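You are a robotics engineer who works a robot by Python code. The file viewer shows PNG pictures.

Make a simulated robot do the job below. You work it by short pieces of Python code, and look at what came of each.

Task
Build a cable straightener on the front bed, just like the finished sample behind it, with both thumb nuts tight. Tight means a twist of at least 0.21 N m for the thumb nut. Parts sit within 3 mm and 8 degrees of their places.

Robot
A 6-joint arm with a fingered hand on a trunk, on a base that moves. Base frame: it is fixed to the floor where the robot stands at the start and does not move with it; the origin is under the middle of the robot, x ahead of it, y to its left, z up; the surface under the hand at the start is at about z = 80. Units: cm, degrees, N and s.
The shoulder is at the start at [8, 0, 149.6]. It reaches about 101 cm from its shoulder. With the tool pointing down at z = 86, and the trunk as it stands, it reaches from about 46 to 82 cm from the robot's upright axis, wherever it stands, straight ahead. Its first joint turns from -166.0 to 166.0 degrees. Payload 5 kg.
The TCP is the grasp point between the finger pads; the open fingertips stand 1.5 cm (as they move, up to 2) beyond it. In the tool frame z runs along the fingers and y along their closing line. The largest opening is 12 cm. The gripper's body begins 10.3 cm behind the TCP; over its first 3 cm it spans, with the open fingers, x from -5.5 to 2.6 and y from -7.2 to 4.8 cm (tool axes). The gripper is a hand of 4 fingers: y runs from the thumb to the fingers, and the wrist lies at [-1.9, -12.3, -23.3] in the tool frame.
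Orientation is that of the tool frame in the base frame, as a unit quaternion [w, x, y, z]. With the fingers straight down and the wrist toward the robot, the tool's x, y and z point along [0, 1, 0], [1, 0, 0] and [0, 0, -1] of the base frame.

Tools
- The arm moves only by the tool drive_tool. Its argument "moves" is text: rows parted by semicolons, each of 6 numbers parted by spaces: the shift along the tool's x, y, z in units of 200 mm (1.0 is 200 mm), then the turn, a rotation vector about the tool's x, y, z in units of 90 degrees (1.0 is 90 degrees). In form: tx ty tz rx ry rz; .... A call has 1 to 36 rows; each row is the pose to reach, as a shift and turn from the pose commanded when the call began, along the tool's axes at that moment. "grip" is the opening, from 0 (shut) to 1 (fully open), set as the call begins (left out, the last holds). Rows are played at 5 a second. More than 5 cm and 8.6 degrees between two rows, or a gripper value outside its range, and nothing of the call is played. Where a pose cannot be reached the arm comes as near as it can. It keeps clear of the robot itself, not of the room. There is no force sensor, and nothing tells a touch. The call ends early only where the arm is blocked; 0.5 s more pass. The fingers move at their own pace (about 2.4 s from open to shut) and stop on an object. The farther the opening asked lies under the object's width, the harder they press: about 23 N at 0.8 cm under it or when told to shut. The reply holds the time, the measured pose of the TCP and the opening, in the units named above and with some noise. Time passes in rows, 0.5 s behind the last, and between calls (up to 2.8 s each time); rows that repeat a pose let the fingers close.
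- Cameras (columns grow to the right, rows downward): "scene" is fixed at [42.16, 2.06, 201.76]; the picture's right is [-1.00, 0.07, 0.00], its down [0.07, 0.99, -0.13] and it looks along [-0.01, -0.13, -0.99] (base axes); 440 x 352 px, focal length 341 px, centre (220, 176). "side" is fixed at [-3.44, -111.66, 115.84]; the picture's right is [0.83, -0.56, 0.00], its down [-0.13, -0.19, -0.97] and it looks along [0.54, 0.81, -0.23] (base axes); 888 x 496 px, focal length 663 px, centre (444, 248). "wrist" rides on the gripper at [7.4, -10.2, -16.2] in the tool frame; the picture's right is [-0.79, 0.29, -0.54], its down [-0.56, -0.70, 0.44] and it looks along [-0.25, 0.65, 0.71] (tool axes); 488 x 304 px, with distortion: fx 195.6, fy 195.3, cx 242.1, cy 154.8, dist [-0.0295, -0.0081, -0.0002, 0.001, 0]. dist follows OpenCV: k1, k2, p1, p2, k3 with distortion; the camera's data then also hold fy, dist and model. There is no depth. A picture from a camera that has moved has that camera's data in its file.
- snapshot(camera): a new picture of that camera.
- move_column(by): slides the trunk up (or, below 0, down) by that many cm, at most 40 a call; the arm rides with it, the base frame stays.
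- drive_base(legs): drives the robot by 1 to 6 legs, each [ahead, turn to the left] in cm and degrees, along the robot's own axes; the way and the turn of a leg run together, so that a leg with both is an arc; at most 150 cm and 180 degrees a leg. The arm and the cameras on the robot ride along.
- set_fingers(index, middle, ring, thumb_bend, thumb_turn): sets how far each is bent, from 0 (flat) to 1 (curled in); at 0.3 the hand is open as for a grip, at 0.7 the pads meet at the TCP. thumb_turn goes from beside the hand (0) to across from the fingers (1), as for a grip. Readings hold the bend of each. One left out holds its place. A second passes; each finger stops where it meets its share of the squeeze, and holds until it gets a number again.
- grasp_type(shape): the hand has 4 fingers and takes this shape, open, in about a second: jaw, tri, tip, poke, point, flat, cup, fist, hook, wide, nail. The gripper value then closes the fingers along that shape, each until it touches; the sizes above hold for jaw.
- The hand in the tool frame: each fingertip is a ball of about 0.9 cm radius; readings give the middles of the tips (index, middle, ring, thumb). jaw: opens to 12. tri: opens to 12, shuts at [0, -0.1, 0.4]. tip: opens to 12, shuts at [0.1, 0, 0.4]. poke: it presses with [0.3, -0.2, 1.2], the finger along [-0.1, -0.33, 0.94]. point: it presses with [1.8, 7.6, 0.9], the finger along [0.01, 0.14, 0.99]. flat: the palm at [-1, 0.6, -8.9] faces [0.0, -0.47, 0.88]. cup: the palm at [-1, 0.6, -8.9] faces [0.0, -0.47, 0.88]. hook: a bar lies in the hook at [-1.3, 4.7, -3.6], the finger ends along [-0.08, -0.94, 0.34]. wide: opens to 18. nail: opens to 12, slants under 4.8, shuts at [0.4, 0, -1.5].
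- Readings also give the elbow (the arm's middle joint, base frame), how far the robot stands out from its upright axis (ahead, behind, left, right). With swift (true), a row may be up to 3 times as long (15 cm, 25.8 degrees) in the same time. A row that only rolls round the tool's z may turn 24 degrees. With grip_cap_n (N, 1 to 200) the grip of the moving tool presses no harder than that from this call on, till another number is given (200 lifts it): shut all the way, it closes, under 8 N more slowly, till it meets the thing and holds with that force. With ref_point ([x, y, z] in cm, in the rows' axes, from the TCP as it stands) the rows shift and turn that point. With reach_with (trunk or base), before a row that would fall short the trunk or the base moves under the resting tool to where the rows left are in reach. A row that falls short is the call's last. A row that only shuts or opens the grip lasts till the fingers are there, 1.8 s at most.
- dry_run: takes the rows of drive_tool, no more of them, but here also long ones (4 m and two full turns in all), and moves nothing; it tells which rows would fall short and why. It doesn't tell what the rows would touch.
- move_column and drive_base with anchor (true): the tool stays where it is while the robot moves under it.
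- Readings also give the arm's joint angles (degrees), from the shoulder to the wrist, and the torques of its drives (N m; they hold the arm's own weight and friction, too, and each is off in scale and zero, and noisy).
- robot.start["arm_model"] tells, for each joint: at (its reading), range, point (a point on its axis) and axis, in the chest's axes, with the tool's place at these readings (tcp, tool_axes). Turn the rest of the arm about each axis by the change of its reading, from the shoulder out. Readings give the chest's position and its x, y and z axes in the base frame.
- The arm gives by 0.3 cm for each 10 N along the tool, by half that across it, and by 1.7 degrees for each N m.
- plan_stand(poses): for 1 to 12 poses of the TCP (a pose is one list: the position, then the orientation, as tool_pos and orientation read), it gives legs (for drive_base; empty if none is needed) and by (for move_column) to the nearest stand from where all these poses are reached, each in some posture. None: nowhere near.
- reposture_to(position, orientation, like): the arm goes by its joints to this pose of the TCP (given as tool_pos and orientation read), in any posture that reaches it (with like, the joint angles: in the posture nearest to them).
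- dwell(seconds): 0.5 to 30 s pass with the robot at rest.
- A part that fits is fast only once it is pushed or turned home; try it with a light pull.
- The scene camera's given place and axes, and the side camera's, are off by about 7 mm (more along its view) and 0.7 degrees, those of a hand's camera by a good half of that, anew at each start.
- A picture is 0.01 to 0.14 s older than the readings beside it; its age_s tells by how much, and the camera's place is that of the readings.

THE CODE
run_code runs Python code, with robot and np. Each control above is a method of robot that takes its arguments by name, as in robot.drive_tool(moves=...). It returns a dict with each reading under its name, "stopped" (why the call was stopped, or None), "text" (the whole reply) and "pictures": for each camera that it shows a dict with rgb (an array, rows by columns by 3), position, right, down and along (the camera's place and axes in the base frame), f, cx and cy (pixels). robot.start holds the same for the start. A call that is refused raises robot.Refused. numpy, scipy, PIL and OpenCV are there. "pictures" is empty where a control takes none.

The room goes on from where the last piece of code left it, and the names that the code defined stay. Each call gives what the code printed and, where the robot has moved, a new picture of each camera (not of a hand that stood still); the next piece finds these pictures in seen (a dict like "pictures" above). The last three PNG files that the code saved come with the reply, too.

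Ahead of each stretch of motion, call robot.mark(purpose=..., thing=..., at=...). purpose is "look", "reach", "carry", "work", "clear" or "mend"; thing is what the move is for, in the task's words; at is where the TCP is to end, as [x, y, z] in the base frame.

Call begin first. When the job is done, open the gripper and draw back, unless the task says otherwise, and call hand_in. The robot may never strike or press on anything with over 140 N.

Request:
begin()

```text
The code runs in /workdir/runs/start0.
time_s: 0.0
tool_pos: [71.48, 3.58, 107.03]
orientation: [0.0, 0.707, 0.707, 0.0]
opening: 11.96
shape: jaw
bend: [0.3, 0.3, 0.3, 0.3, 0.97]
fingertips: [[0.83, 6.8, 0.42], [-1.4, 6.93, 0.53], [-3.68, 6.85, -0.02], [0.08, -6.87, 0.18]]
joint angles: [-1.8, 25.2, 0.0, 99.1, -1.1, -87.3, 1.5]
joint torques: [0.36, 22.13, 0.54, 9.1, -0.04, 1.49, 0.02]
elbow: [28.7, 0.6, 114.5]
trunk travel left (down, up): [-77.5, 6.5]
robot x, y, heading: [0.14, 0.07, -0.2]
stands out: [80.6, 29.6, 33.8, 33.8]
chest position: [0.07, 0.09, 149.56]
chest axes: [[1.0, 0.0, -0.0001], [0.0, 1.0, 0.0], [0.0001, 0.0, 1.0]]
at 0 s; pictures: scene, wrist, side
```

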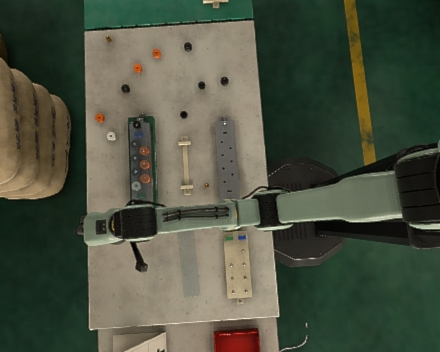

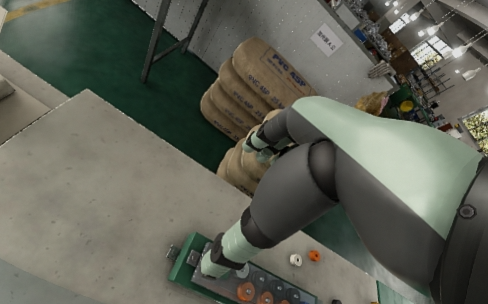

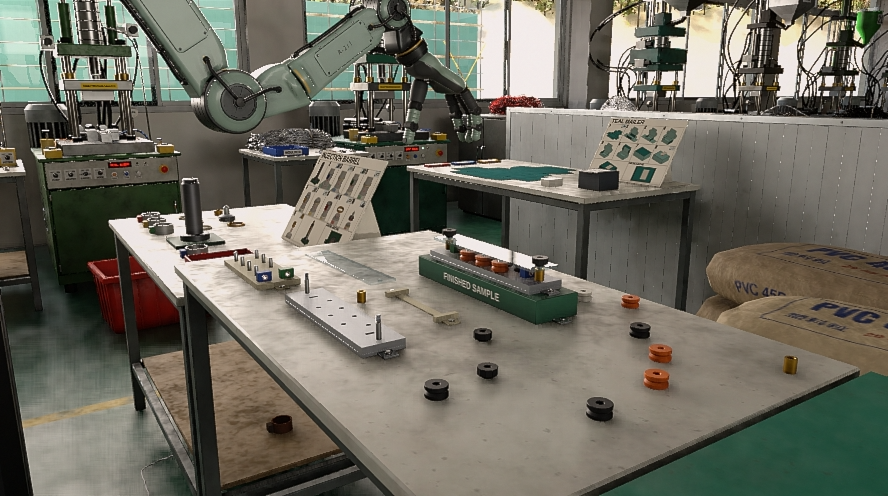

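```python
import numpy as np, cv2
from PIL import Image
print(robot.start.keys())
print(robot.start['arm_model'])
P=robot.start['pictures']
for k,v in P.items():
    print(k,{a:b for a,b in v.items() if a!='rgb'})
def crop(im,x0,y0,x1,y1,s,name):
    c=im[y0:y1,x0:x1]
    c=cv2.resize(c,None,fx=s,fy=s,interpolation=cv2.INTER_CUBIC)
    Image.fromarray(c).save(name)
crop(P['scene']['rgb'],80,20,290,335,4,'a.png')
crop(P['side']['rgb'],200,220,480,380,5,'b.png')
crop(P['side']['rgb'],400,210,680,380,5,'c.png')
```

```text
dict_keys(['stopped', 'text', 'time_s', 'tool_pos', 'orientation', 'opening', 'shape', 'bend', 'fingertips', 'joint angles', 'joint torques', 'elbow', 'trunk travel left (down, up)', 'robot x, y, heading', 'stands out', 'chest position', 'chest axes', 'pictures', 'arm_model'])
{'at': [-1.83, 25.21, 0.0, 99.1, -1.09, -87.32, 1.51], 'range': [[-164.0, 164.0], [-66.0, 124.0], [0.0, 0.0], [2.0, 147.0], [-164.0, 164.0], [-115.0, 115.0], [-172.0, 172.0]], 'point': [[7.98, 0.0, 10.51], [7.99, 0.0, 0.01], [13.19, 0.16, -11.04], [28.82, 0.66, -35.17], [39.98, 1.02, -32.24], [59.06, 1.63, -19.21], [63.27, 1.63, -24.8]], 'axis': [[0.0001, 0.0, -1.0], [0.0319, -0.9995, 0.0], [0.0, 0.0, 0.0], [0.0319, -0.9995, 0.0], [0.8255, 0.0263, 0.5638], [0.0211, -0.9997, 0.0158], [0.6019, 0.0001, -0.7985]], 'slides': [False, False, False, False, False, False, False], 'tcp': [71.36, 3.57, -42.51], 'tool_axes': [[-0.0001, 1.0, 0.0001], [1.0, 0.0001, 0.0002], [0.0002, 0.0001, -1.0]]}
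scene {'position': array([ 42.16,   2.06, 201.76]), 'right': array([-0.9974,  0.0724,  0.    ]), 'down': array([ 0.0718,  0.9893, -0.1271]), 'along': array([-0.0092, -0.1267, -0.9919]), 'f': 340.9, 'cx': 220.0, 'cy': 176.0, 'age_s': 0.047}
wrist {'position': array([ 61.18,  10.96, 123.15]), 'right': array([ 0.288 , -0.7899,  0.5414]), 'down': array([-0.7002, -0.5594, -0.4437]), 'along': array([ 0.6533, -0.2512, -0.7142]), 'f': 195.6, 'cx': 242.1, 'cy': 154.8, 'fy': 195.3, 'dist': array([-0.0295, -0.0081, -0.0002,  0.001 ,  0.    ]), 'model': 'radial', 'age_s': 0.024}
side {'position': array([  -3.44, -111.66,  115.84]), 'right': array([ 0.8311, -0.5561,  0.    ]), 'down': array([-0.1257, -0.1879, -0.9741]), 'along': array([ 0.5417,  0.8096, -0.2261]), 'f': 662.8, 'cx': 444.0, 'cy': 248.0, 'age_s': 0.053}
at 0 s; pictures: a.png, b.png, c.png
```

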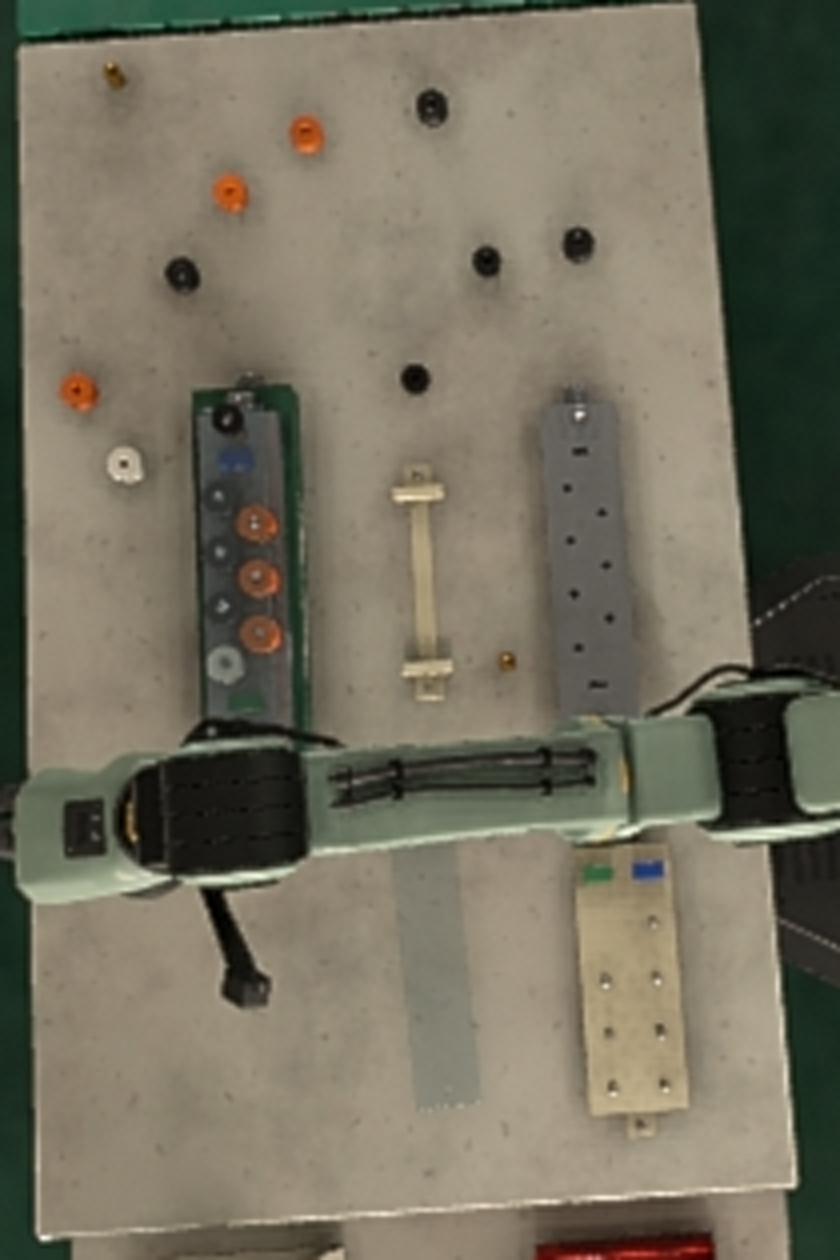

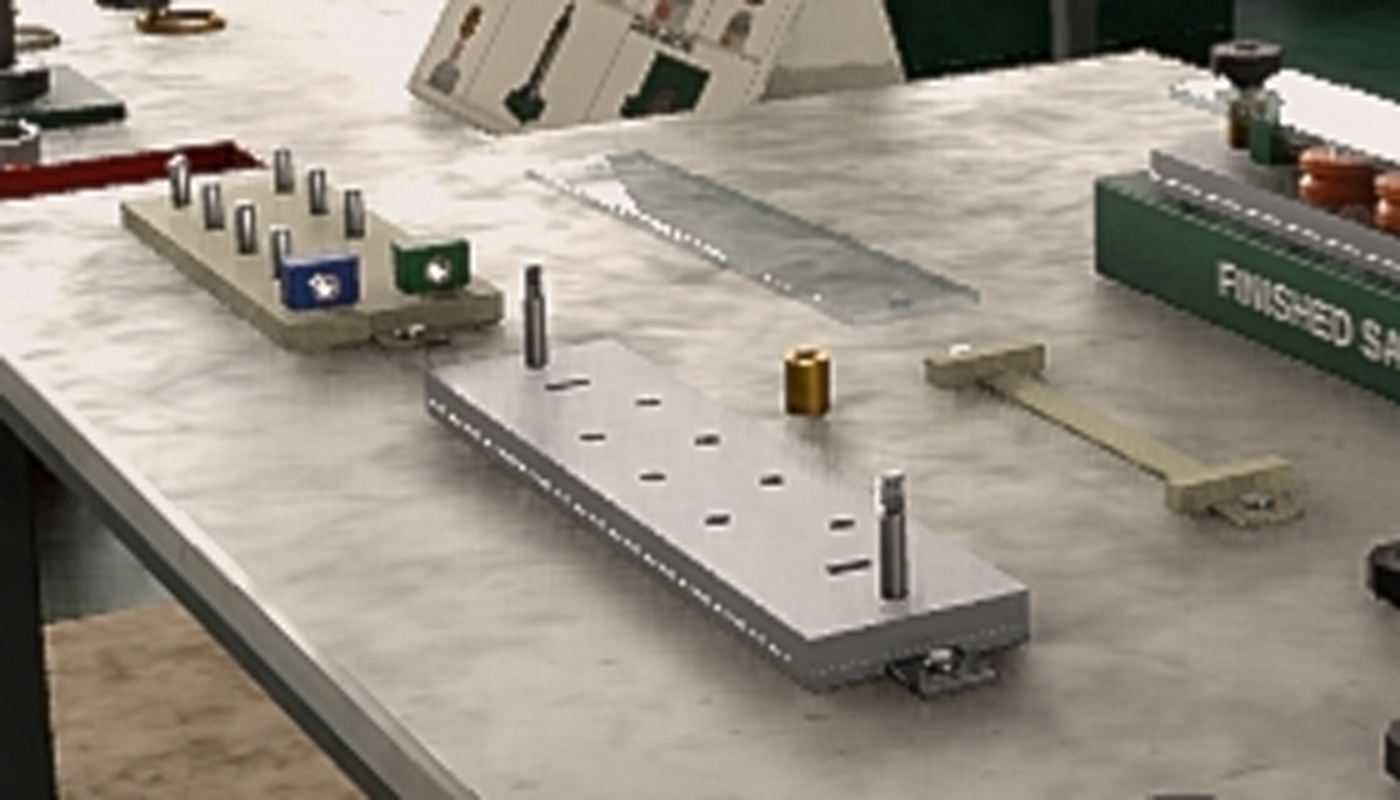

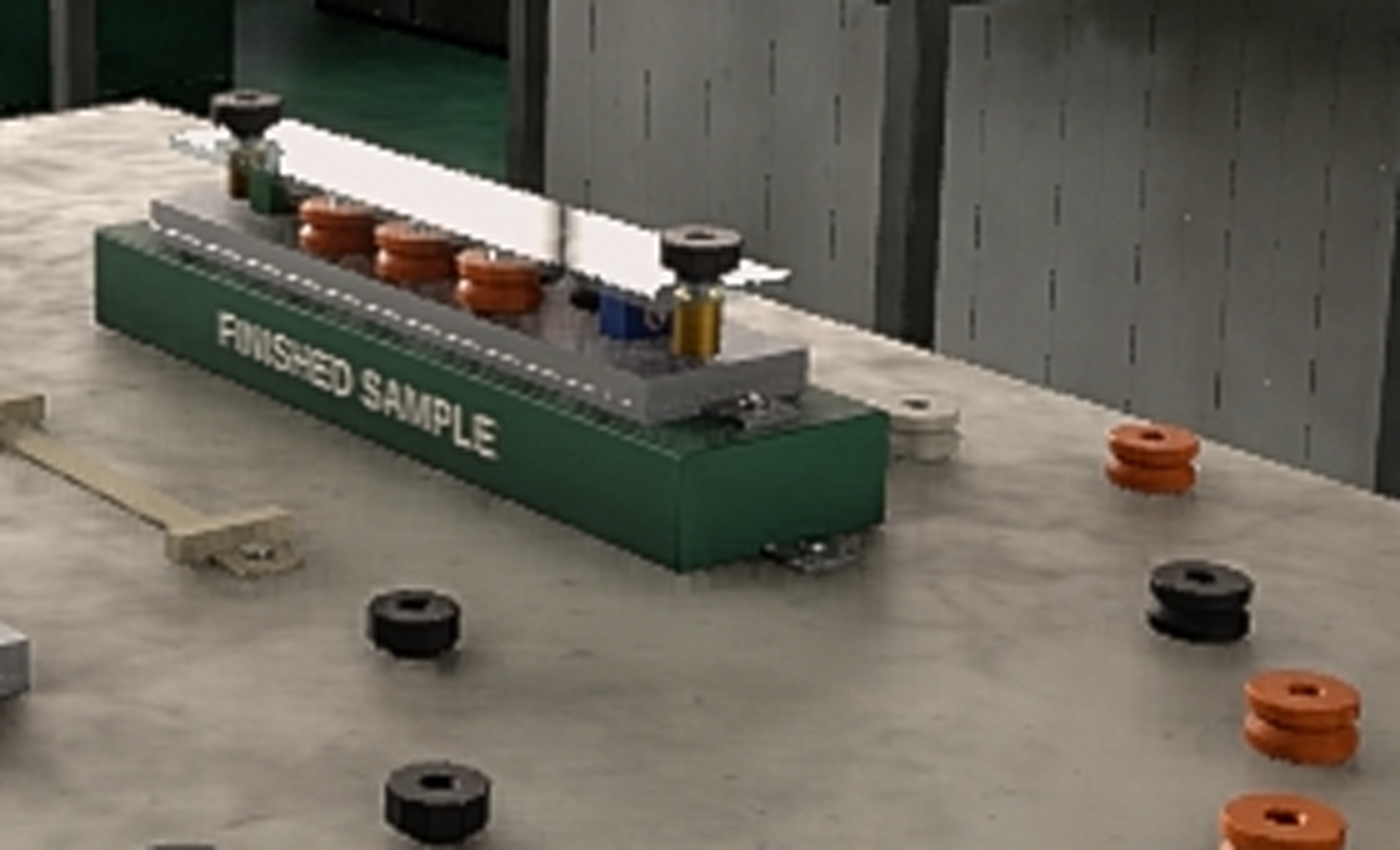

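```python
r=robot.snapshot(camera='scene')
print(r.keys()); print(r['text'])
def avg(cam,n=8):
    ims=[];
    for i in range(n):
        r=robot.snapshot(camera=cam); p=r['pictures'][cam]; ims.append(p['rgb'].astype(np.float32))
    p=dict(p); p['rgb']=np.clip(np.mean(ims,0)+.5,0,255).astype(np.uint8); p['f32']=np.mean(ims,0); p['sd']=np.std(ims,0).mean()
    p['r']={k:v for k,v in r.items() if k!='pictures'}
    return p
S0=avg('scene');D0=avg('side');W0=avg('wrist')
print(S0['sd'],D0['sd'],W0['sd'],W0['r']['time_s'])
crop(S0['rgb'],90,100,260,240,8,'a.png')
crop(W0['rgb'],150,200,350,304,7,'b.png')
```

```text
dict_keys(['stopped', 'text', 'taken', 'pictures'])
taken
Traceback (most recent call last):
  File "code2", line 12, in <module>
    print(S0['sd'],D0['sd'],W0['sd'],W0['r']['time_s'])
                                     ~~~~~~~^^^^^^^^^^
KeyError: 'time_s'
at 0 s; pictures: none, as the robot has not moved
```

```python
print(S0['sd'],D0['sd'],W0['sd'],W0['r'])
print({k:v for k,v in W0.items() if k not in('rgb','f32')})
crop(S0['rgb'],90,100,260,240,8,'a.png')
crop(W0['rgb'],150,200,350,304,7,'b.png')
crop(S0['rgb'],160,200,280,320,9,'c.png')
```

```text
0.69001675 0.68903553 4.421678 {'stopped': None, 'text': 'taken', 'taken': ''}
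{'position': array([ 61.18,  10.96, 123.15]), 'right': array([ 0.288 , -0.7899,  0.5414]), 'down': array([-0.7002, -0.5594, -0.4437]), 'along': array([ 0.6533, -0.2512, -0.7142]), 'f': 195.6, 'cx': 242.1, 'cy': 154.8, 'fy': 195.3, 'dist': array([-0.0295, -0.0081, -0.0002,  0.001 ,  0.    ]), 'model': 'radial', 'age_s': 0.024, 'sd': np.float32(4.421678), 'r': {'stopped': None, 'text': 'taken', 'taken': ''}}
at 0 s; pictures: a.png, b.png, c.png
```

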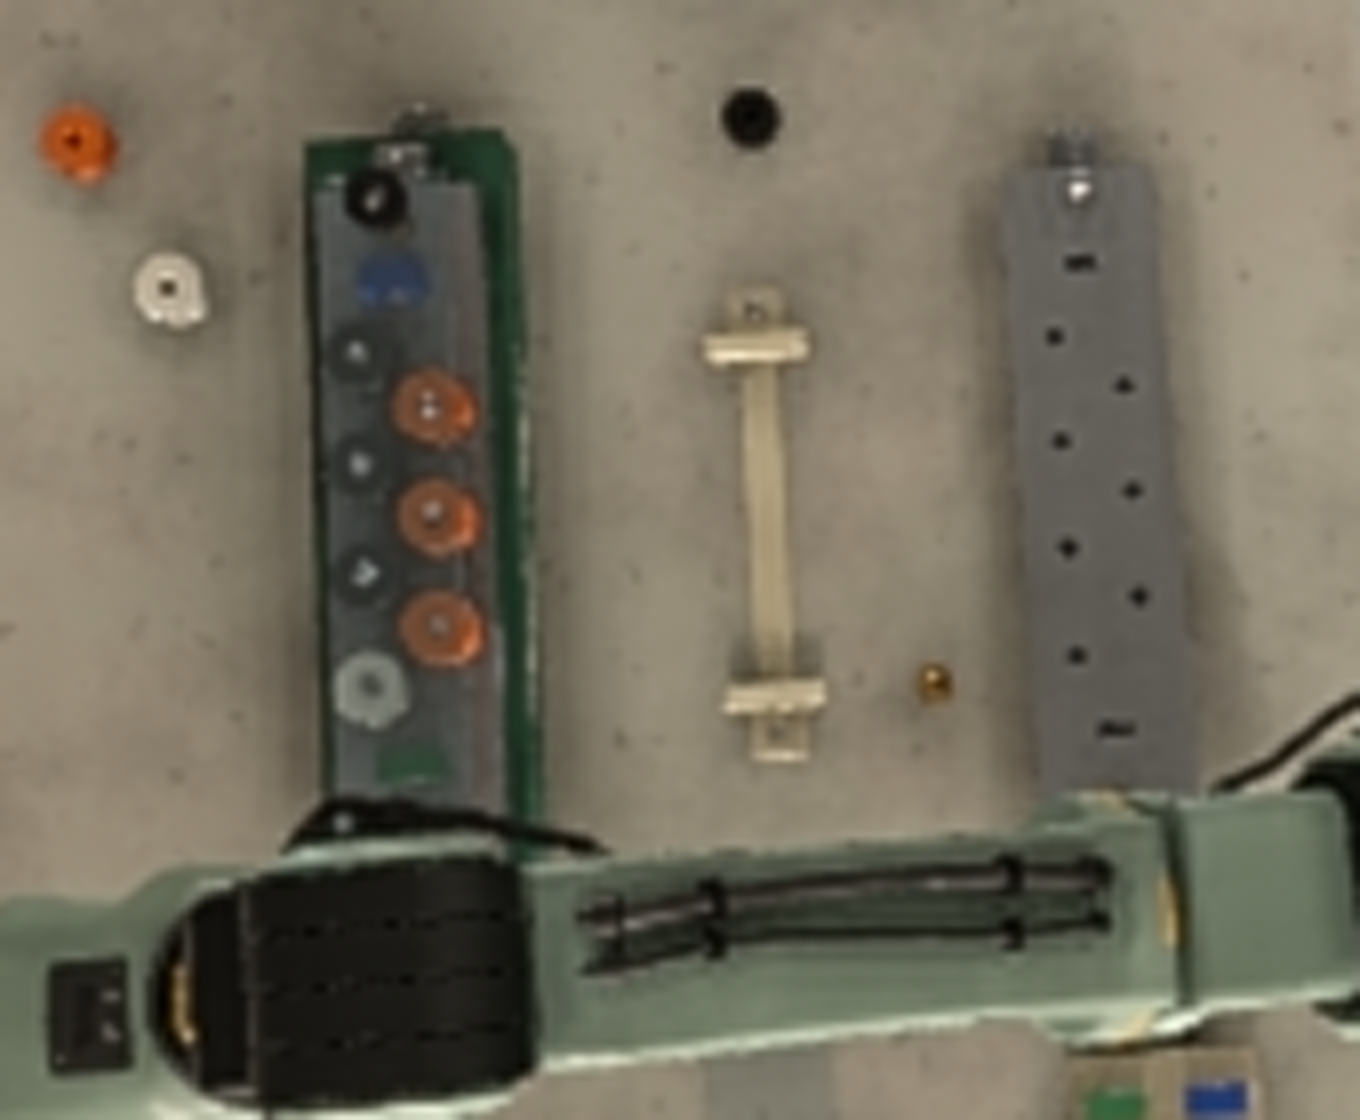

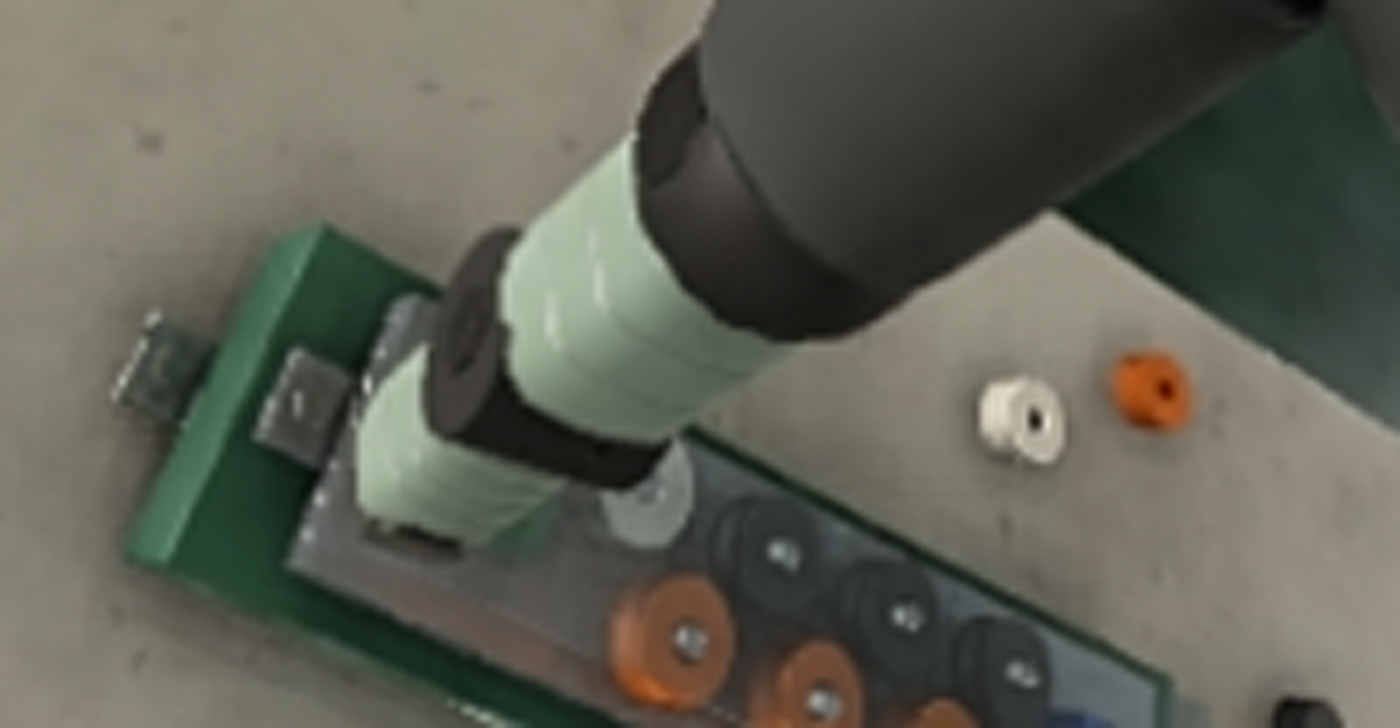

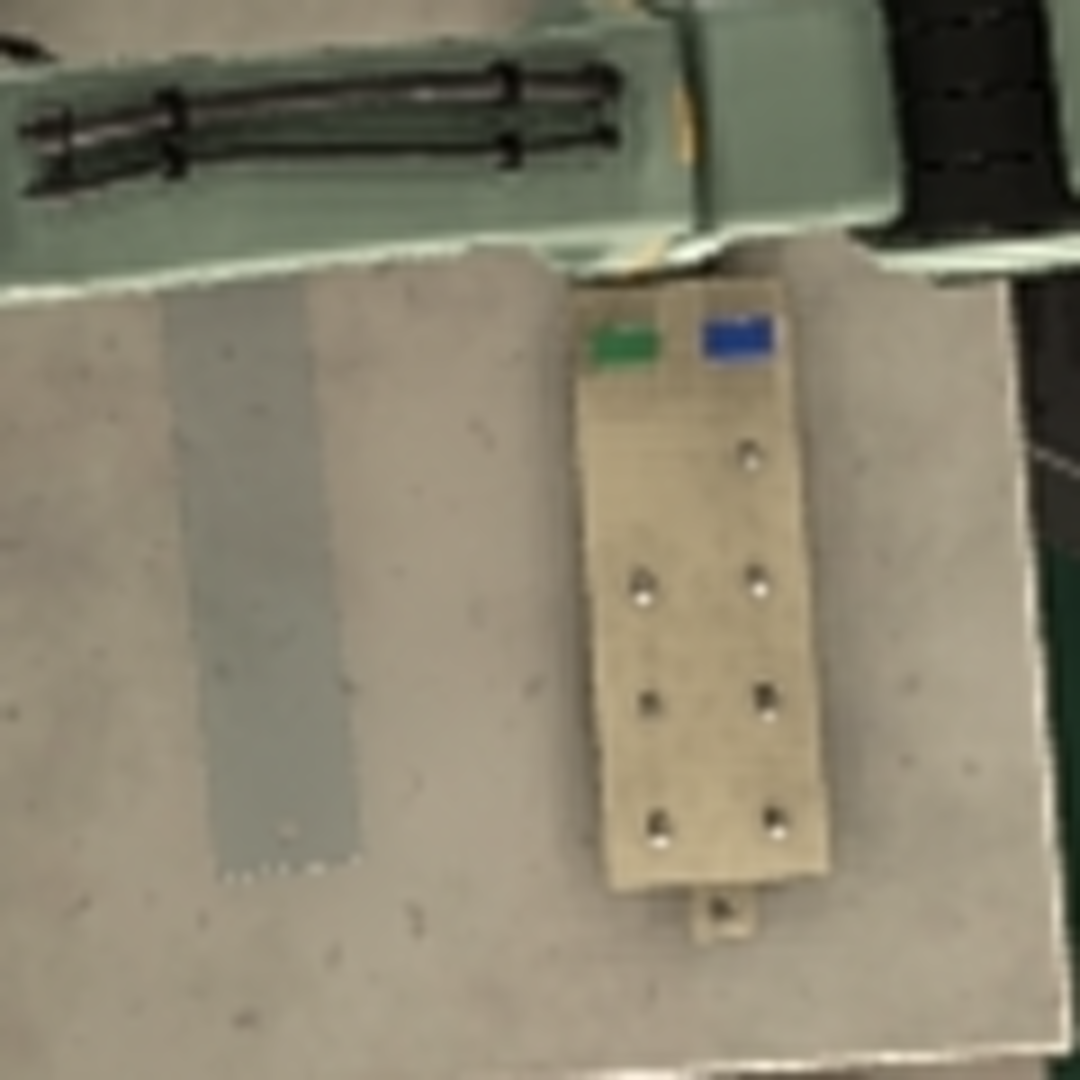

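```python
from scipy.spatial.transform import Rotation as Rot
from scipy.optimize import least_squares
np.set_printoptions(precision=2,suppress=True,linewidth=160)
def camR(p):
    R=np.array([p['right'],p['down'],p['along']]).T
    u,s,vt=np.linalg.svd(R); return u@vt
def ray(p,uv):
    x=(uv[0]-p['cx'])/p['f']; y=(uv[1]-p['cy'])/p.get('fy',p['f'])
    if 'dist' in p:
        K=np.array([[p['f'],0,p['cx']],[0,p['fy'],p['cy']],[0,0,1]])
        x,y=cv2.undistortPoints(np.array([[uv]],float),K,np.array(p['dist']))[0,0]
    d=camR(p)@np.array([x,y,1]); return d/np.linalg.norm(d)
def onz(p,uv,z):
    d=ray(p,uv); o=np.array(p['position']); return o+d*(z-o[2])/d[2]
def proj(p,X):
    X=np.atleast_2d(np.array(X,float)); c=(X-p['position'])@camR(p)
    x=c[:,0]/c[:,2]; y=c[:,1]/c[:,2]
    if 'dist' in p:
        k1,k2,p1,p2,k3=p['dist']; r2=x*x+y*y; g=1+k1*r2+k2*r2**2+k3*r2**3
        x,y=x*g+2*p1*x*y+p2*(r2+2*x*x), y*g+p1*(r2+2*y*y)+2*p2*x*y
    return np.c_[p['f']*x+p['cx'],p.get('fy',p['f'])*y+p['cy']].squeeze()
def tri(obs):
    A=np.zeros((3,3));b=np.zeros(3)
    for p,uv in obs:
        d=ray(p,uv); M=np.eye(3)-np.outer(d,d); A+=M; b+=M@p['position']
    X=np.linalg.solve(A,b)
    return X,[np.linalg.norm(np.cross(X-p['position'],ray(p,uv))) for p,uv in obs]
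def z2p(x,y,x0,y0,s): return ((x+.5)/s-.5+x0,(y+.5)/s-.5+y0)
sa=lambda x,y:z2p(x,y,90,100,8); sc=lambda x,y:z2p(x,y,160,200,9); s4=lambda x,y:z2p(x,y,80,20,4)
db=lambda x,y:z2p(x,y,200,220,5); dc=lambda x,y:z2p(x,y,400,210,5)
pairs={'h1':(sa(1054,336),db(842,524)),'h2':(sa(1124,385),db(717,520)),'h3':(sa(1061,441),db(771,481)),'h4':(sa(1132,490),db(652,477)),
'h5':(sa(1068,547),db(707,440)),'h6':(sa(1139,597),db(592,437)),'h7':(sa(1076,655),db(648,402)),'slotB':(sa(1081,262),db(849,567)),'slotG':(sa(1116,728),db(567,385)),
'studR':(sa(1079,188),db(893,476)),'sp1':(sa(934,682),db(807,355)),'nut1':(sa(751,117),dc(414,601)),'nut2':(s4(486,261),dc(437,781)),
'white':(sa(167,288),dc(915,404)),'or1':(sa(73,141),dc(1153,436)),'bk1':(s4(181,273),dc(1200,576)),'or2':(s4(229,190),dc(1303,690)),'or3':(s4(305,132),dc(1284,818)),
'blue':(sc(738,340),db(320,258)),'green':(sc(626,345),db(431,243)),'pinA':(sc(750,460),db(281,230)),'pinG':(sc(776,824),db(178,158)),'pinF':(sc(659,831),db(283,151))}
for k,(a,b) in pairs.items():
    X,e=tri([(S0,a),(D0,b)]); print(k,X,np.array(e))
for k,uv in {'bk2':(432,106),'bk3':(578,243),'sp2':(112,72),'tA':(20,47),'tB':(695,5),'tC':(797,1186),'tD':(38,1238)}.items(): print(k,onz(S0,s4(*uv),81 if k[0]!='t' else 80))
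crop(D0['rgb'],300,240,410,310,12,'a.png')
crop(D0['rgb'],410,310,690,430,5,'b.png')
crop(D0['rgb'],215,240,315,300,14,'c.png')
```

```text
h1 [ 39.87 -25.79  81.74] [0.22 0.22]
h2 [ 36.89 -23.31  81.74] [0.2 0.2]
h3 [ 39.88 -20.97  81.75] [0.19 0.19]
h4 [ 36.9  -18.52  81.76] [0.21 0.21]
h5 [ 39.93 -16.16  81.78] [0.2 0.2]
h6 [ 36.96 -13.69  81.76] [0.2 0.2]
h7 [ 39.97 -11.32  81.81] [0.24 0.24]
slotB [ 38.39 -29.11  81.69] [0.2 0.2]
slotG [38.46 -7.96 81.81] [0.24 0.24]
studR [ 38.45 -31.6   85.17] [0.33 0.33]
sp1 [ 46.34 -10.56  82.2 ] [0.27 0.27]
nut1 [ 52.95 -37.07  81.59] [0.34 0.34]
nut2 [ 45.74 -47.76  81.38] [0.26 0.26]
white [ 79.72 -31.08  81.67] [0.39 0.39]
or1 [ 83.81 -38.3   81.61] [0.44 0.44]
bk1 [ 73.89 -48.73  81.6 ] [0.43 0.43]
or2 [ 69.12 -56.42  81.52] [0.37 0.37]
or3 [ 61.83 -61.65  81.42] [0.37 0.37]
blue [35.46  8.5  83.12] [0.25 0.25]
green [39.76  8.37 83.1 ] [0.29 0.29]
pinA [35.41 12.98 83.26] [0.29 0.29]
pinG [35.48 26.3  83.52] [0.23 0.23]
pinF [39.9  26.27 83.25] [0.29 0.29]
bk2 [ 49.6  -63.28  81.  ]
bk3 [ 36.93 -48.88  81.  ]
sp2 [ 79.46 -68.85  81.  ]
tA [ 88.42 -72.6   80.  ]
tB [ 23.97 -72.22  80.  ]
tC [24.44 36.16 80.  ]
tD [89.28 35.7  80.  ]
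at 0 s; pictures: a.png, b.png, c.png
```

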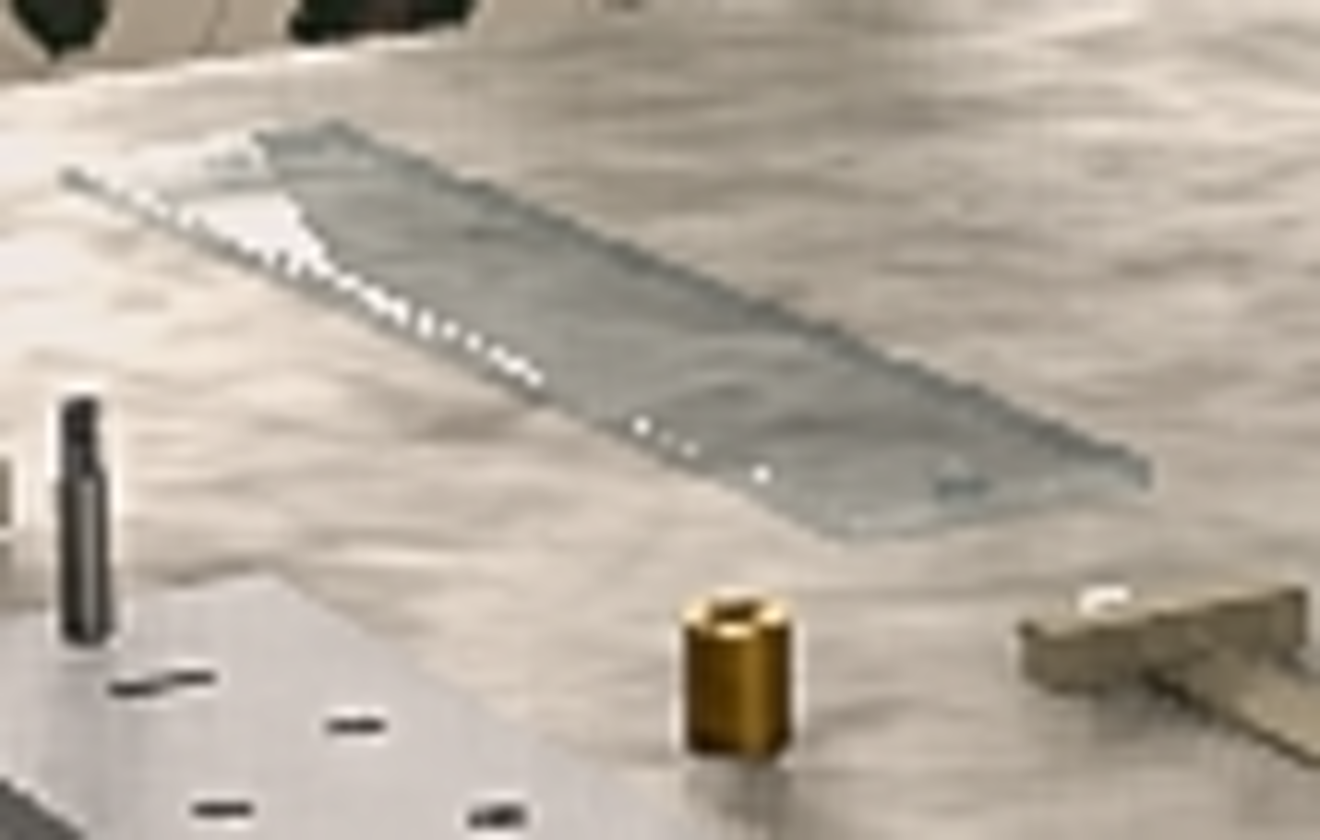

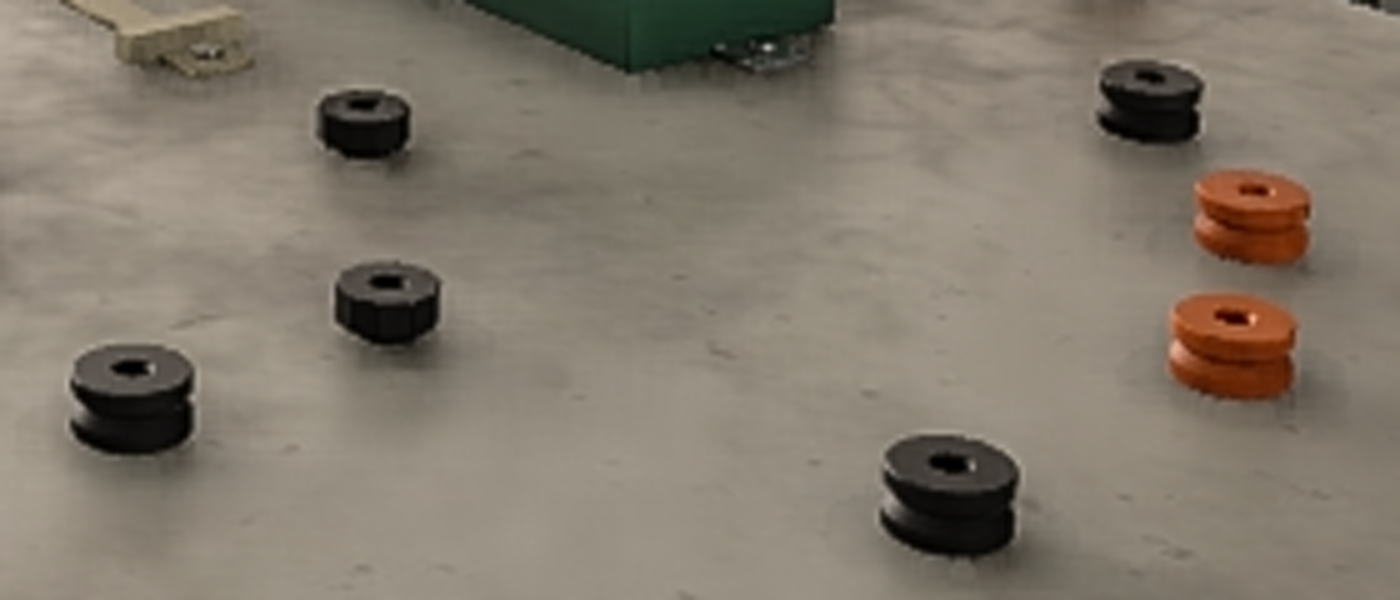

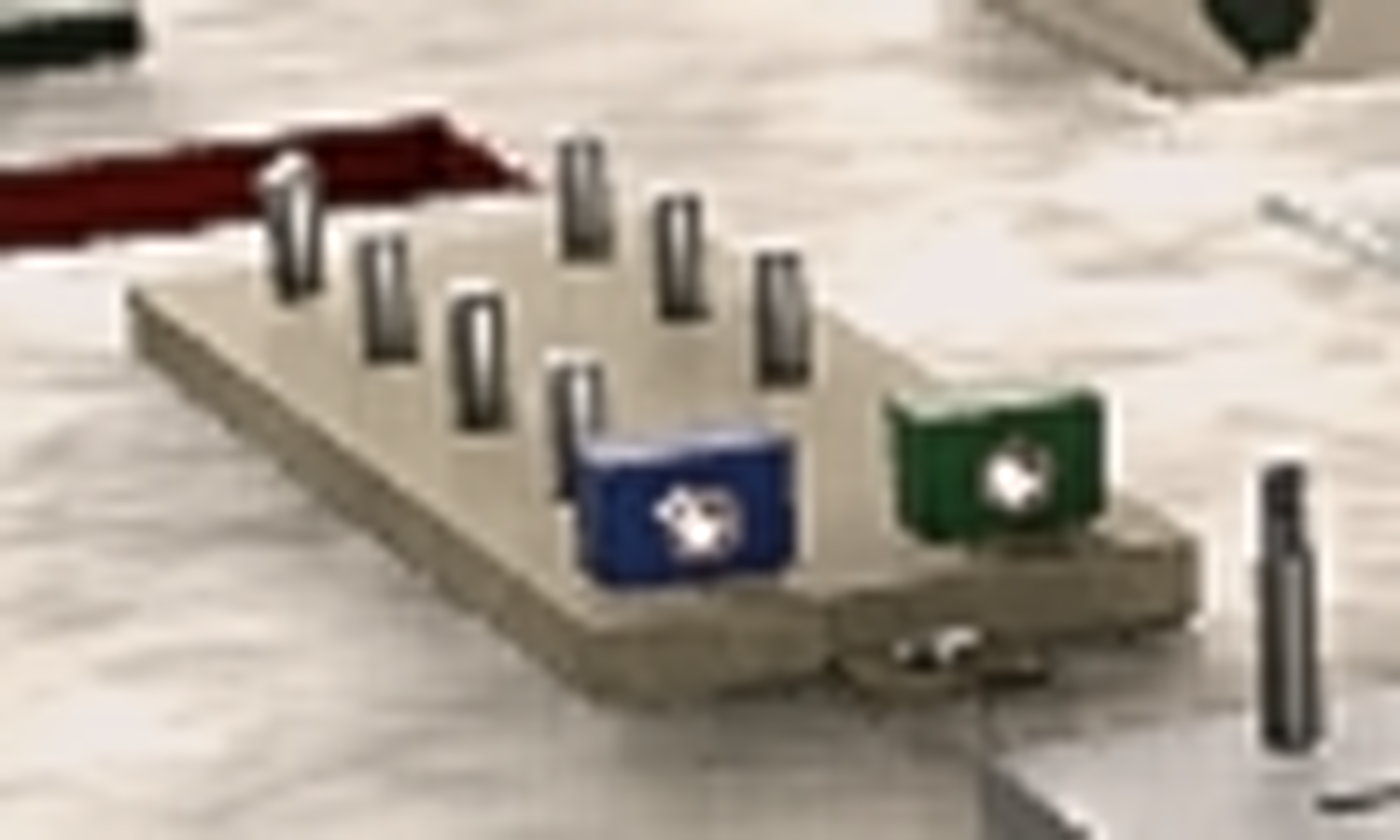

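```python
AM=robot.start['arm_model']; JI=[0,1,3,4,5,6]
q0=np.array(AM['at'])[JI]; AX=np.array(AM['axis'])[JI]; AX/=np.linalg.norm(AX,axis=1)[:,None]; PT=np.array(AM['point'])[JI]; RG=np.array(AM['range'])[JI]
T0p=np.array(AM['tcp']); T0R=np.array(AM['tool_axes']).T
def rod(a,t):
    K=np.array([[0,-a[2],a[1]],[a[2],0,-a[0]],[-a[1],a[0],0]]); return np.eye(3)+np.sin(t)*K+(1-np.cos(t))*K@K
def fk(q,full=False):
    R=np.eye(3);t=np.zeros(3);pts=[];axs=[]
    for i in range(6):
        pts.append(R@PT[i]+t); axs.append(R@AX[i])
        Ri=rod(AX[i],np.radians(q[i]-q0[i])); t=R@(PT[i]-Ri@PT[i])+t; R=R@Ri
    if full: return R@T0p+t,R@T0R,np.array(pts),np.array(axs)
    return R@T0p+t,R@T0R
def ik(p,R,qi=None,it=60):
    q=np.array(q0 if qi is None else qi,float)
    for k in range(it):
        pp,RR,pts,axs=fk(q,True)
        e=np.r_[p-pp,30*Rot.from_matrix(R@RR.T).as_rotvec()]
        if np.linalg.norm(e)<1e-3: break
        J=np.r_[np.cross(axs,pp-pts).T,30*axs.T]
        dq=np.degrees(np.linalg.solve(J.T@J+0.5*np.eye(6),J.T@e)); dq*=min(1,20/np.abs(dq).max())
        q=np.clip(q+dq,RG[:,0],RG[:,1])
    return q,np.linalg.norm(e)
RD=np.array([[0,1,0],[1,0,0],[0,0,-1.]]).T
def Ryaw(yaw,pitch=0,roll=0):
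    return Rot.from_euler('z',yaw,degrees=True).as_matrix()@RD@Rot.from_euler('xy',[pitch,roll],degrees=True).as_matrix()
def ikw(X,R,base=(0,0,0),zc=149.56,qi=None):
    Rb=Rot.from_euler('z',base[2],degrees=True).as_matrix()
    p=Rb.T@(np.array(X,float)-[base[0],base[1],zc])
    if qi is None:
        qi=q0.copy(); qi[0]=-np.degrees(np.arctan2(p[1],p[0]))
    return ik(p,Rb.T@R,qi)
for zc in (156,149.5,140,130,120):
    print('chest',zc)
    for r_ in (30,35,40,45,50,55,60,70,80,85,90,95):
        q,e=ikw([r_,0,84],Ryaw(0),zc=zc); pts=fk(q,True)[2]
        s=''
        for yw in range(-180,180,15):
            qq,ee=ikw([r_,0,84],Ryaw(yw),zc=zc); s+='#' if ee<.05 else '.'
        print(r_,q.round(0),round(e,2),'elbow',(pts[2]+[0,0,zc]).round(0),s[:12],s[12:])
```

```text
chest 156
30 [ 11. -37. 110.  11. -37. -18.] 0.0 elbow [-13.   4. 121.] ....######## ##########..
35 [  7. -30. 107.   7. -40. -11.] 0.0 elbow [ -9.   2. 119.] ....######## ##########..
40 [  6. -24. 104.   5. -43.  -8.] 0.0 elbow [ -5.   1. 117.] ...######### ###########.
45 [  4. -17.  99.   4. -45.  -6.] 0.0 elbow [ -0.   1. 116.] .########### ############
50 [  4. -10.  93.   3. -46.  -5.] 0.0 elbow [  5.   0. 115.] .########### ############
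55 [  3.  -3.  87.   3. -46.  -4.] 0.0 elbow [  9.  -0. 115.] ..########## #########...
60 [  3.   4.  79.   2. -45.  -4.] 0.0 elbow [ 15.  -0. 116.] .....####### #######.....
70 [  2.  20.  56.   2. -39.  -3.] 0.0 elbow [ 26.  -1. 119.] ........#### ####........
80 [  2.  41.  23.   2. -26.  -3.] 2.22 elbow [ 37.  -1. 128.] ............ ............
85 [  2.  43.  22.   1. -28.  -2.] 6.14 elbow [ 39.  -1. 129.] ............ ............
90 [  2.  45.  22.   1. -29.  -2.] 10.13 elbow [ 39.  -1. 130.] ............ ............
95 [  1.  47.  22.   0. -31.  -1.] 14.21 elbow [ 40.  -1. 131.] ............ ............
chest 149.5
30 [ 11. -40. 122.   9. -46. -16.] 0.0 elbow [-15.   5. 116.] ......###### ########....
35 [  7. -33. 119.   6. -50. -10.] 0.0 elbow [-11.   2. 113.] ......###### ########....
40 [  6. -26. 116.   4. -53.  -7.] 0.0 elbow [ -6.   1. 111.] .....####### ########....
45 [  4. -19. 111.   3. -56.  -5.] 0.0 elbow [ -1.   1. 110.] .....####### #########...
50 [  4. -12. 105.   3. -57.  -4.] 0.0 elbow [  4.   0. 109.] ....######## #########...
55 [  3.  -5.  99.   2. -57.  -4.] 0.0 elbow [  9.  -0. 109.] .########### ############
60 [  3.   2.  91.   2. -57.  -3.] 0.0 elbow [ 14.  -0. 109.] ..########## #########...
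70 [  2.  17.  72.   2. -52.  -3.] 0.0 elbow [ 24.  -1. 112.] ......###### ######......
80 [  2.  37.  38.   2. -39.  -3.] 0.0 elbow [ 36.  -1. 120.] ..........## ##..........
85 [  2.  47.  22.   1. -32.  -3.] 2.44 elbow [ 40.  -1. 124.] ............ ............
90 [  2.  49.  22.   1. -33.  -2.] 6.61 elbow [ 41.  -1. 126.] ............ ............
95 [  1.  50.  22.   1. -35.  -2.] 10.85 elbow [ 42.  -1. 127.] ............ ............
chest 140
30 [ 11. -42. 139.   8. -61. -13.] 0.0 elbow [-16.   5. 107.] .......##### ######......
35 [  7. -33. 136.   5. -66.  -8.] 0.0 elbow [-11.   2. 104.] .......##### ######......
40 [  6. -25. 131.   4. -69.  -6.] 0.0 elbow [ -6.   1. 102.] .......##### ######......
45 [  4. -18. 126.   3. -72.  -4.] 0.0 elbow [ -1.   1. 100.] .......##### ######......
50 [  4. -10. 120.   2. -73.  -4.] 0.0 elbow [ 5.  0. 99.] .......##### #######.....
55 [  3.  -3. 114.   2. -73.  -3.] 0.0 elbow [10. -0. 99.] ......###### #######.....
60 [  3.   4. 106.   2. -73.  -3.] 0.0 elbow [ 14.  -0. 100.] ......###### ########....
70 [  2.  17.  87.   1. -68.  -2.] 0.0 elbow [ 24.  -1. 102.] ....######## #######.....
80 [  2.  33.  62.   1. -58.  -2.] 0.0 elbow [ 34.  -1. 108.] ........#### ####........
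85 [  2.  44.  42.   1. -49.  -2.] 0.0 elbow [ 39.  -1. 113.] .........### ##..........
90 [  2.  55.  22.   1. -40.  -2.] 2.17 elbow [ 43.  -1. 120.] ............ ............
95 [  1.  56.  22.   1. -41.  -2.] 6.63 elbow [ 44.  -1. 121.] ............ ............
chest 130
30 [ 11. -39. 147.   7. -80. -10.] 7.88 elbow [-14.   4.  96.] ............ ............
35 [  7. -29. 147.   5. -86.  -6.] 3.59 elbow [-8.  2. 92.] ............ ..##........
40 [  6. -19. 146.   3. -89.  -5.] 0.0 elbow [-2.  1. 90.] .........### ####........
45 [  4. -12. 140.   3. -91.  -4.] 0.0 elbow [ 4.  0. 89.] ........#### #####.......
50 [  4.  -4. 133.   2. -92.  -3.] 0.0 elbow [ 9. -0. 89.] ........#### #####.......
55 [  3.   2. 125.   2. -91.  -3.] 0.0 elbow [14. -0. 90.] ........#### #####.......
60 [  3.   9. 117.   2. -89.  -2.] 0.0 elbow [18. -0. 90.] .......##### ######......
70 [  2.  21.  99.   1. -83.  -2.] 0.0 elbow [26. -1. 94.] ......###### #########...
80 [  2.  35.  76.   1. -74.  -2.] 0.0 elbow [35. -1. 99.] ......###### #####.......
85 [  2.  43.  60.   1. -67.  -2.] 0.0 elbow [ 39.  -1. 103.] ........#### ####........
90 [  2.  55.  37.   1. -55.  -2.] 0.0 elbow [ 44.  -1. 110.] ..........## ##..........
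95 [  1.  63.  22.   1. -48.  -2.] 3.21 elbow [ 46.  -1. 115.] ............ ............
chest 120
30 [  11.  -29.  147.    7. -109.   -7.] 21.73 elbow [-8.  3. 83.] ............ ............
35 [   7.  -15.  147.    5. -114.   -4.] 14.48 elbow [ 1.  1. 80.] ............ ............
40 [   6.   -6.  147.    4. -115.   -3.] 8.05 elbow [ 8.  0. 79.] ............ ............
45 [   4.    2.  147.    3. -114.   -2.] 1.99 elbow [13. -0. 79.] ............ ............
50 [   4.    7.  142.    2. -112.   -2.] 0.0 elbow [17. -1. 80.] ...........# ##..........
55 [   3.   13.  134.    2. -109.   -2.] 0.0 elbow [21. -1. 81.] ..........## ###.........
60 [   3.   18.  125.    2. -106.   -2.] 0.0 elbow [24. -1. 82.] .........### ####........
70 [  2.  29. 106.   1. -98.  -2.] 0.0 elbow [31. -1. 86.] ........#### ######......
80 [  2.  40.  83.   1. -87.  -2.] 0.0 elbow [37. -1. 92.] ......###### ######......
85 [  2.  48.  69.   1. -80.  -2.] 0.0 elbow [41. -1. 95.] .......##### #####.......
90 [  2.  57.  51.   1. -70.  -2.] 0.0 elbow [ 44.  -1. 101.] .........### ###.........
95 [  1.  82.   2.   1. -41.  -2.] 0.71 elbow [ 49.  -1. 118.] ............ ............
at 0 s; pictures: none, as the robot has not moved
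```

```python
import time, pickle
def q2R(q): return Rot.from_quat([q[1],q[2],q[3],q[0]]).as_matrix()
def R2q(R):
    x,y,z,w=Rot.from_matrix(R).as_quat(); return [w,x,y,z]
CP=np.array(robot.start['tool_pos'],float); CR=RD.copy()
def Rh(yaw,roll=0,pitch=0):
    # world-down in tool frame = (sin roll,0,cos roll)
    return Rot.from_euler('z',yaw,degrees=True).as_matrix()@RD@Rot.from_euler('x',pitch,degrees=True).as_matrix()@Rot.from_euler('y',-roll,degrees=True).as_matrix()
print(Rh(0,30).T@[0,0,-1])
def rowstr(poses):
    out=[]
    for p,R in poses:
        t=CR.T@(np.array(p)-CP)/20; rv=np.degrees(Rot.from_matrix(CR.T@R).as_rotvec())/90
        out.append(' '.join('%.5f'%v for v in np.r_[t,rv]))
    return '; '.join(out)
def dry(poses):
    r=robot.dry_run(moves=rowstr(poses)); return r['text']
for X,R in [([48.4,13,86],Rh(0,30)),([50,-13.7,84],Rh(0,30)),([51.4,-8,84],Rh(90,30)),([48.4,8.4,84],Rh(90,30)),([51.4,-29,84],Rh(90,30)),([42,0,84],Rh(0,0))]:
    print(X,dry([(X,R)]))
print(onz(D0,db(893,597),81.7),onz(D0,db(536,366),81.8),onz(D0,db(849,567),81.7),onz(D0,db(567,385),81.8))
```

```text
[0.5  0.   0.87]
[48.4, 13, 86] every row is in reach
fingertips at the last pose, as now bent (base frame): [[55.1, 13.5, 85.3], [55.2, 11.5, 86.3], [55.2, 9.9, 87.8], [41.4, 12.9, 85.9]]
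[50, -13.7, 84] every row is in reach
fingertips at the last pose, as now bent (base frame): [[56.7, -13.2, 83.3], [56.8, -15.2, 84.3], [56.8, -16.8, 85.8], [43.0, -13.8, 83.9]]
[51.4, -8, 84] every row is in reach
fingertips at the last pose, as now bent (base frame): [[50.8, -1.2, 83.3], [52.8, -1.1, 84.3], [54.4, -1.1, 85.8], [51.4, -14.9, 83.9]]
[48.4, 8.4, 84] every row is in reach
fingertips at the last pose, as now bent (base frame): [[47.8, 15.2, 83.3], [49.8, 15.3, 84.3], [51.4, 15.3, 85.8], [48.4, 1.5, 83.9]]
[51.4, -29, 84] every row is in reach
fingertips at the last pose, as now bent (base frame): [[50.8, -22.2, 83.3], [52.8, -22.1, 84.3], [54.4, -22.1, 85.8], [51.4, -35.9, 83.9]]
[42, 0, 84] would fall short: row 1 (row 1: the arm would meet the robot's body; short by 5.6 cm and 0.0 degrees; the last pose is in reach with the trunk moved by -20.0 cm; with reach_with the robot looks for a place from which the rows are in reach)
fingertips at the last pose, as now bent (base frame): [[48.7, 0.8, 83.6], [48.8, -1.4, 83.5], [48.8, -3.6, 84.0], [35.0, 0.0, 83.8]]
[ 38.49 -32.06  81.7 ] [38.67 -5.32 81.8 ] [ 38.58 -29.17  81.7 ] [38.69 -8.03 81.8 ]
at 0 s; pictures: scene, wrist, side
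```

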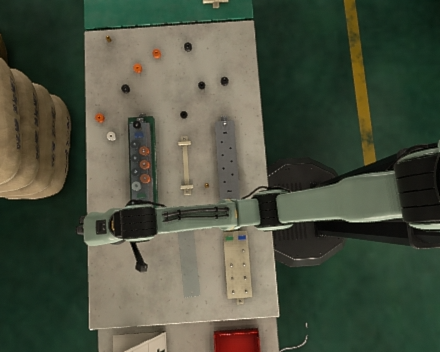

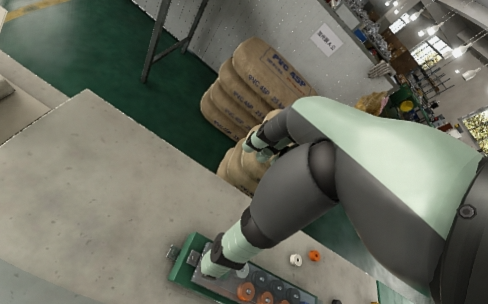

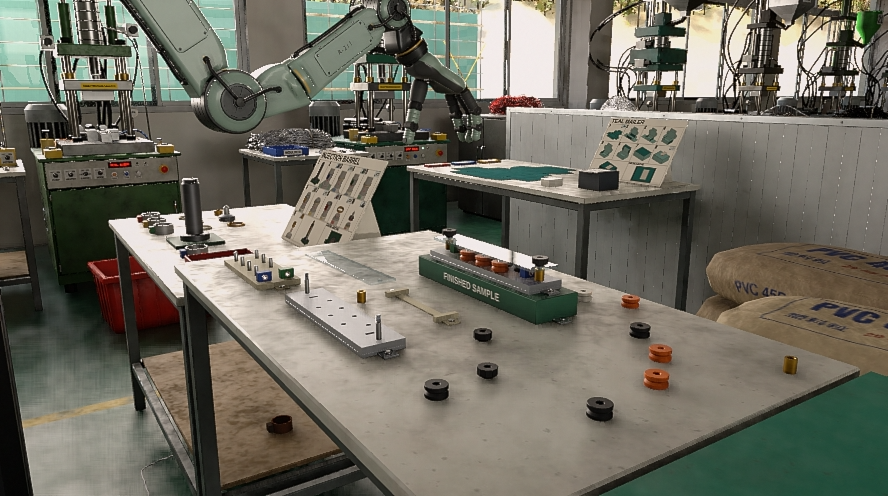

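```python
LOG=[];VIEWS=[]
def rd(r,show=True):
    global LAST
    LAST={k:v for k,v in r.items() if k!='pictures'}
    LOG.append(dict(LAST,CP=CP.copy(),CR=CR.copy()))
    if show:
        p=np.array(r['tool_pos']); R=q2R(r['orientation'])
        print('t',r['time_s'],'stop',r['stopped'],'pos',p,'err',p-CP,'rot err',np.degrees(Rot.from_matrix(R@CR.T).as_rotvec()),'open',r['opening'],'tips',r['fingertips'])
    return r
def view(n=10,fixed=True,tag=''):
    V={'w':avg('wrist',n),'r':LAST,'CP':CP.copy(),'CR':CR.copy(),'tag':tag}
    if fixed: V['d']=avg('side',2); V['s']=avg('scene',2)
    VIEWS.append(V); return V
rd(robot.start); VIEWS.append({'w':W0,'d':D0,'s':S0,'r':LAST,'CP':CP.copy(),'CR':CR.copy(),'tag':'start'})
robot.mark(purpose='reach',thing='axle pin in the rack',at=[39.9,17.4,83.2])
r=robot.drive_base(legs=[[-14,0]]); print(r['text']); rd(r)
r=robot.grasp_type(shape='tip'); print(r['text']); rd(r)
V=view(tag='backed')
crop(V['w']['rgb'],0,0,488,304,3,'a.png')
```

```text
t 0.0 stop None pos [ 71.48   3.58 107.03] err [0. 0. 0.] rot err [0. 0. 0.] open 11.96 tips [[0.83, 6.8, 0.42], [-1.4, 6.93, 0.53], [-3.68, 6.85, -0.02], [0.08, -6.87, 0.18]]
time_s: 1.6
tool_pos: [57.66, 3.42, 106.91]
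orientation: [0.0, 0.707, 0.707, -0.001]
opening: 11.99
shape: jaw
bend: [0.3, 0.3, 0.3, 0.3, 0.97]
fingertips: [[0.83, 6.8, 0.42], [-1.4, 6.93, 0.53], [-3.68, 6.85, -0.02], [0.08, -6.87, 0.18]]
joint angles: [-1.8, 25.2, 0.0, 99.1, -1.1, -87.3, 1.5]
joint torques: [0.3, 22.05, 0.53, 9.05, 0.04, 1.31, -0.01]
elbow: [14.99, 0.67, 114.58]
trunk travel left (down, up): [-77.5, 6.5]
robot x, y, heading: [-13.91, 0.13, -0.1]
stands out: [80.8, 29.6, 33.8, 33.8]
chest position: [-13.69, -0.03, 149.59]
chest axes: [[1.0, 0.0, -0.0026], [0.0, 1.0, 0.0], [0.0026, 0.0, 1.0]]
t 1.6 stop None pos [ 57.66   3.42 106.91] err [-13.82  -0.16  -0.12] rot err [-0.08  0.08  0.  ] open 11.99 tips [[0.83, 6.8, 0.42], [-1.4, 6.93, 0.53], [-3.68, 6.85, -0.02], [0.08, -6.87, 0.18]]
time_s: 2.5
tool_pos: [57.24, 3.59, 107.04]
orientation: [0.0, 0.707, 0.707, 0.0]
opening: 11.3
shape: tip
bend: [0.31, 0.92, 0.92, 0.3, 0.97]
fingertips: [[0.02, 6.86, 0.29], [-1.11, -0.36, -5.35], [-3.33, -0.95, -5.93], [0.02, -7.0, 0.18]]
joint angles: [-1.8, 25.2, 0.0, 99.1, -1.1, -87.3, 1.5]
joint torques: [0.09, 21.78, 0.75, 8.79, -0.02, 1.47, 0.02]
elbow: [14.99, 0.67, 114.58]
trunk travel left (down, up): [-77.5, 6.5]
robot x, y, heading: [-13.91, 0.13, -0.1]
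stands out: [79.3, 29.6, 33.8, 33.8]
chest position: [-14.04, 0.04, 149.58]
chest axes: [[1.0, 0.0, 0.0003], [0.0, 1.0, 0.0], [-0.0003, 0.0, 1.0]]
t 2.5 stop None pos [ 57.24   3.59 107.04] err [-14.24   0.01   0.01] rot err [0. 0. 0.] open 11.3 tips [[0.02, 6.86, 0.29], [-1.11, -0.36, -5.35], [-3.33, -0.95, -5.93], [0.02, -7.0, 0.18]]
at 5 s; pictures: scene, wrist, side, a.png
```

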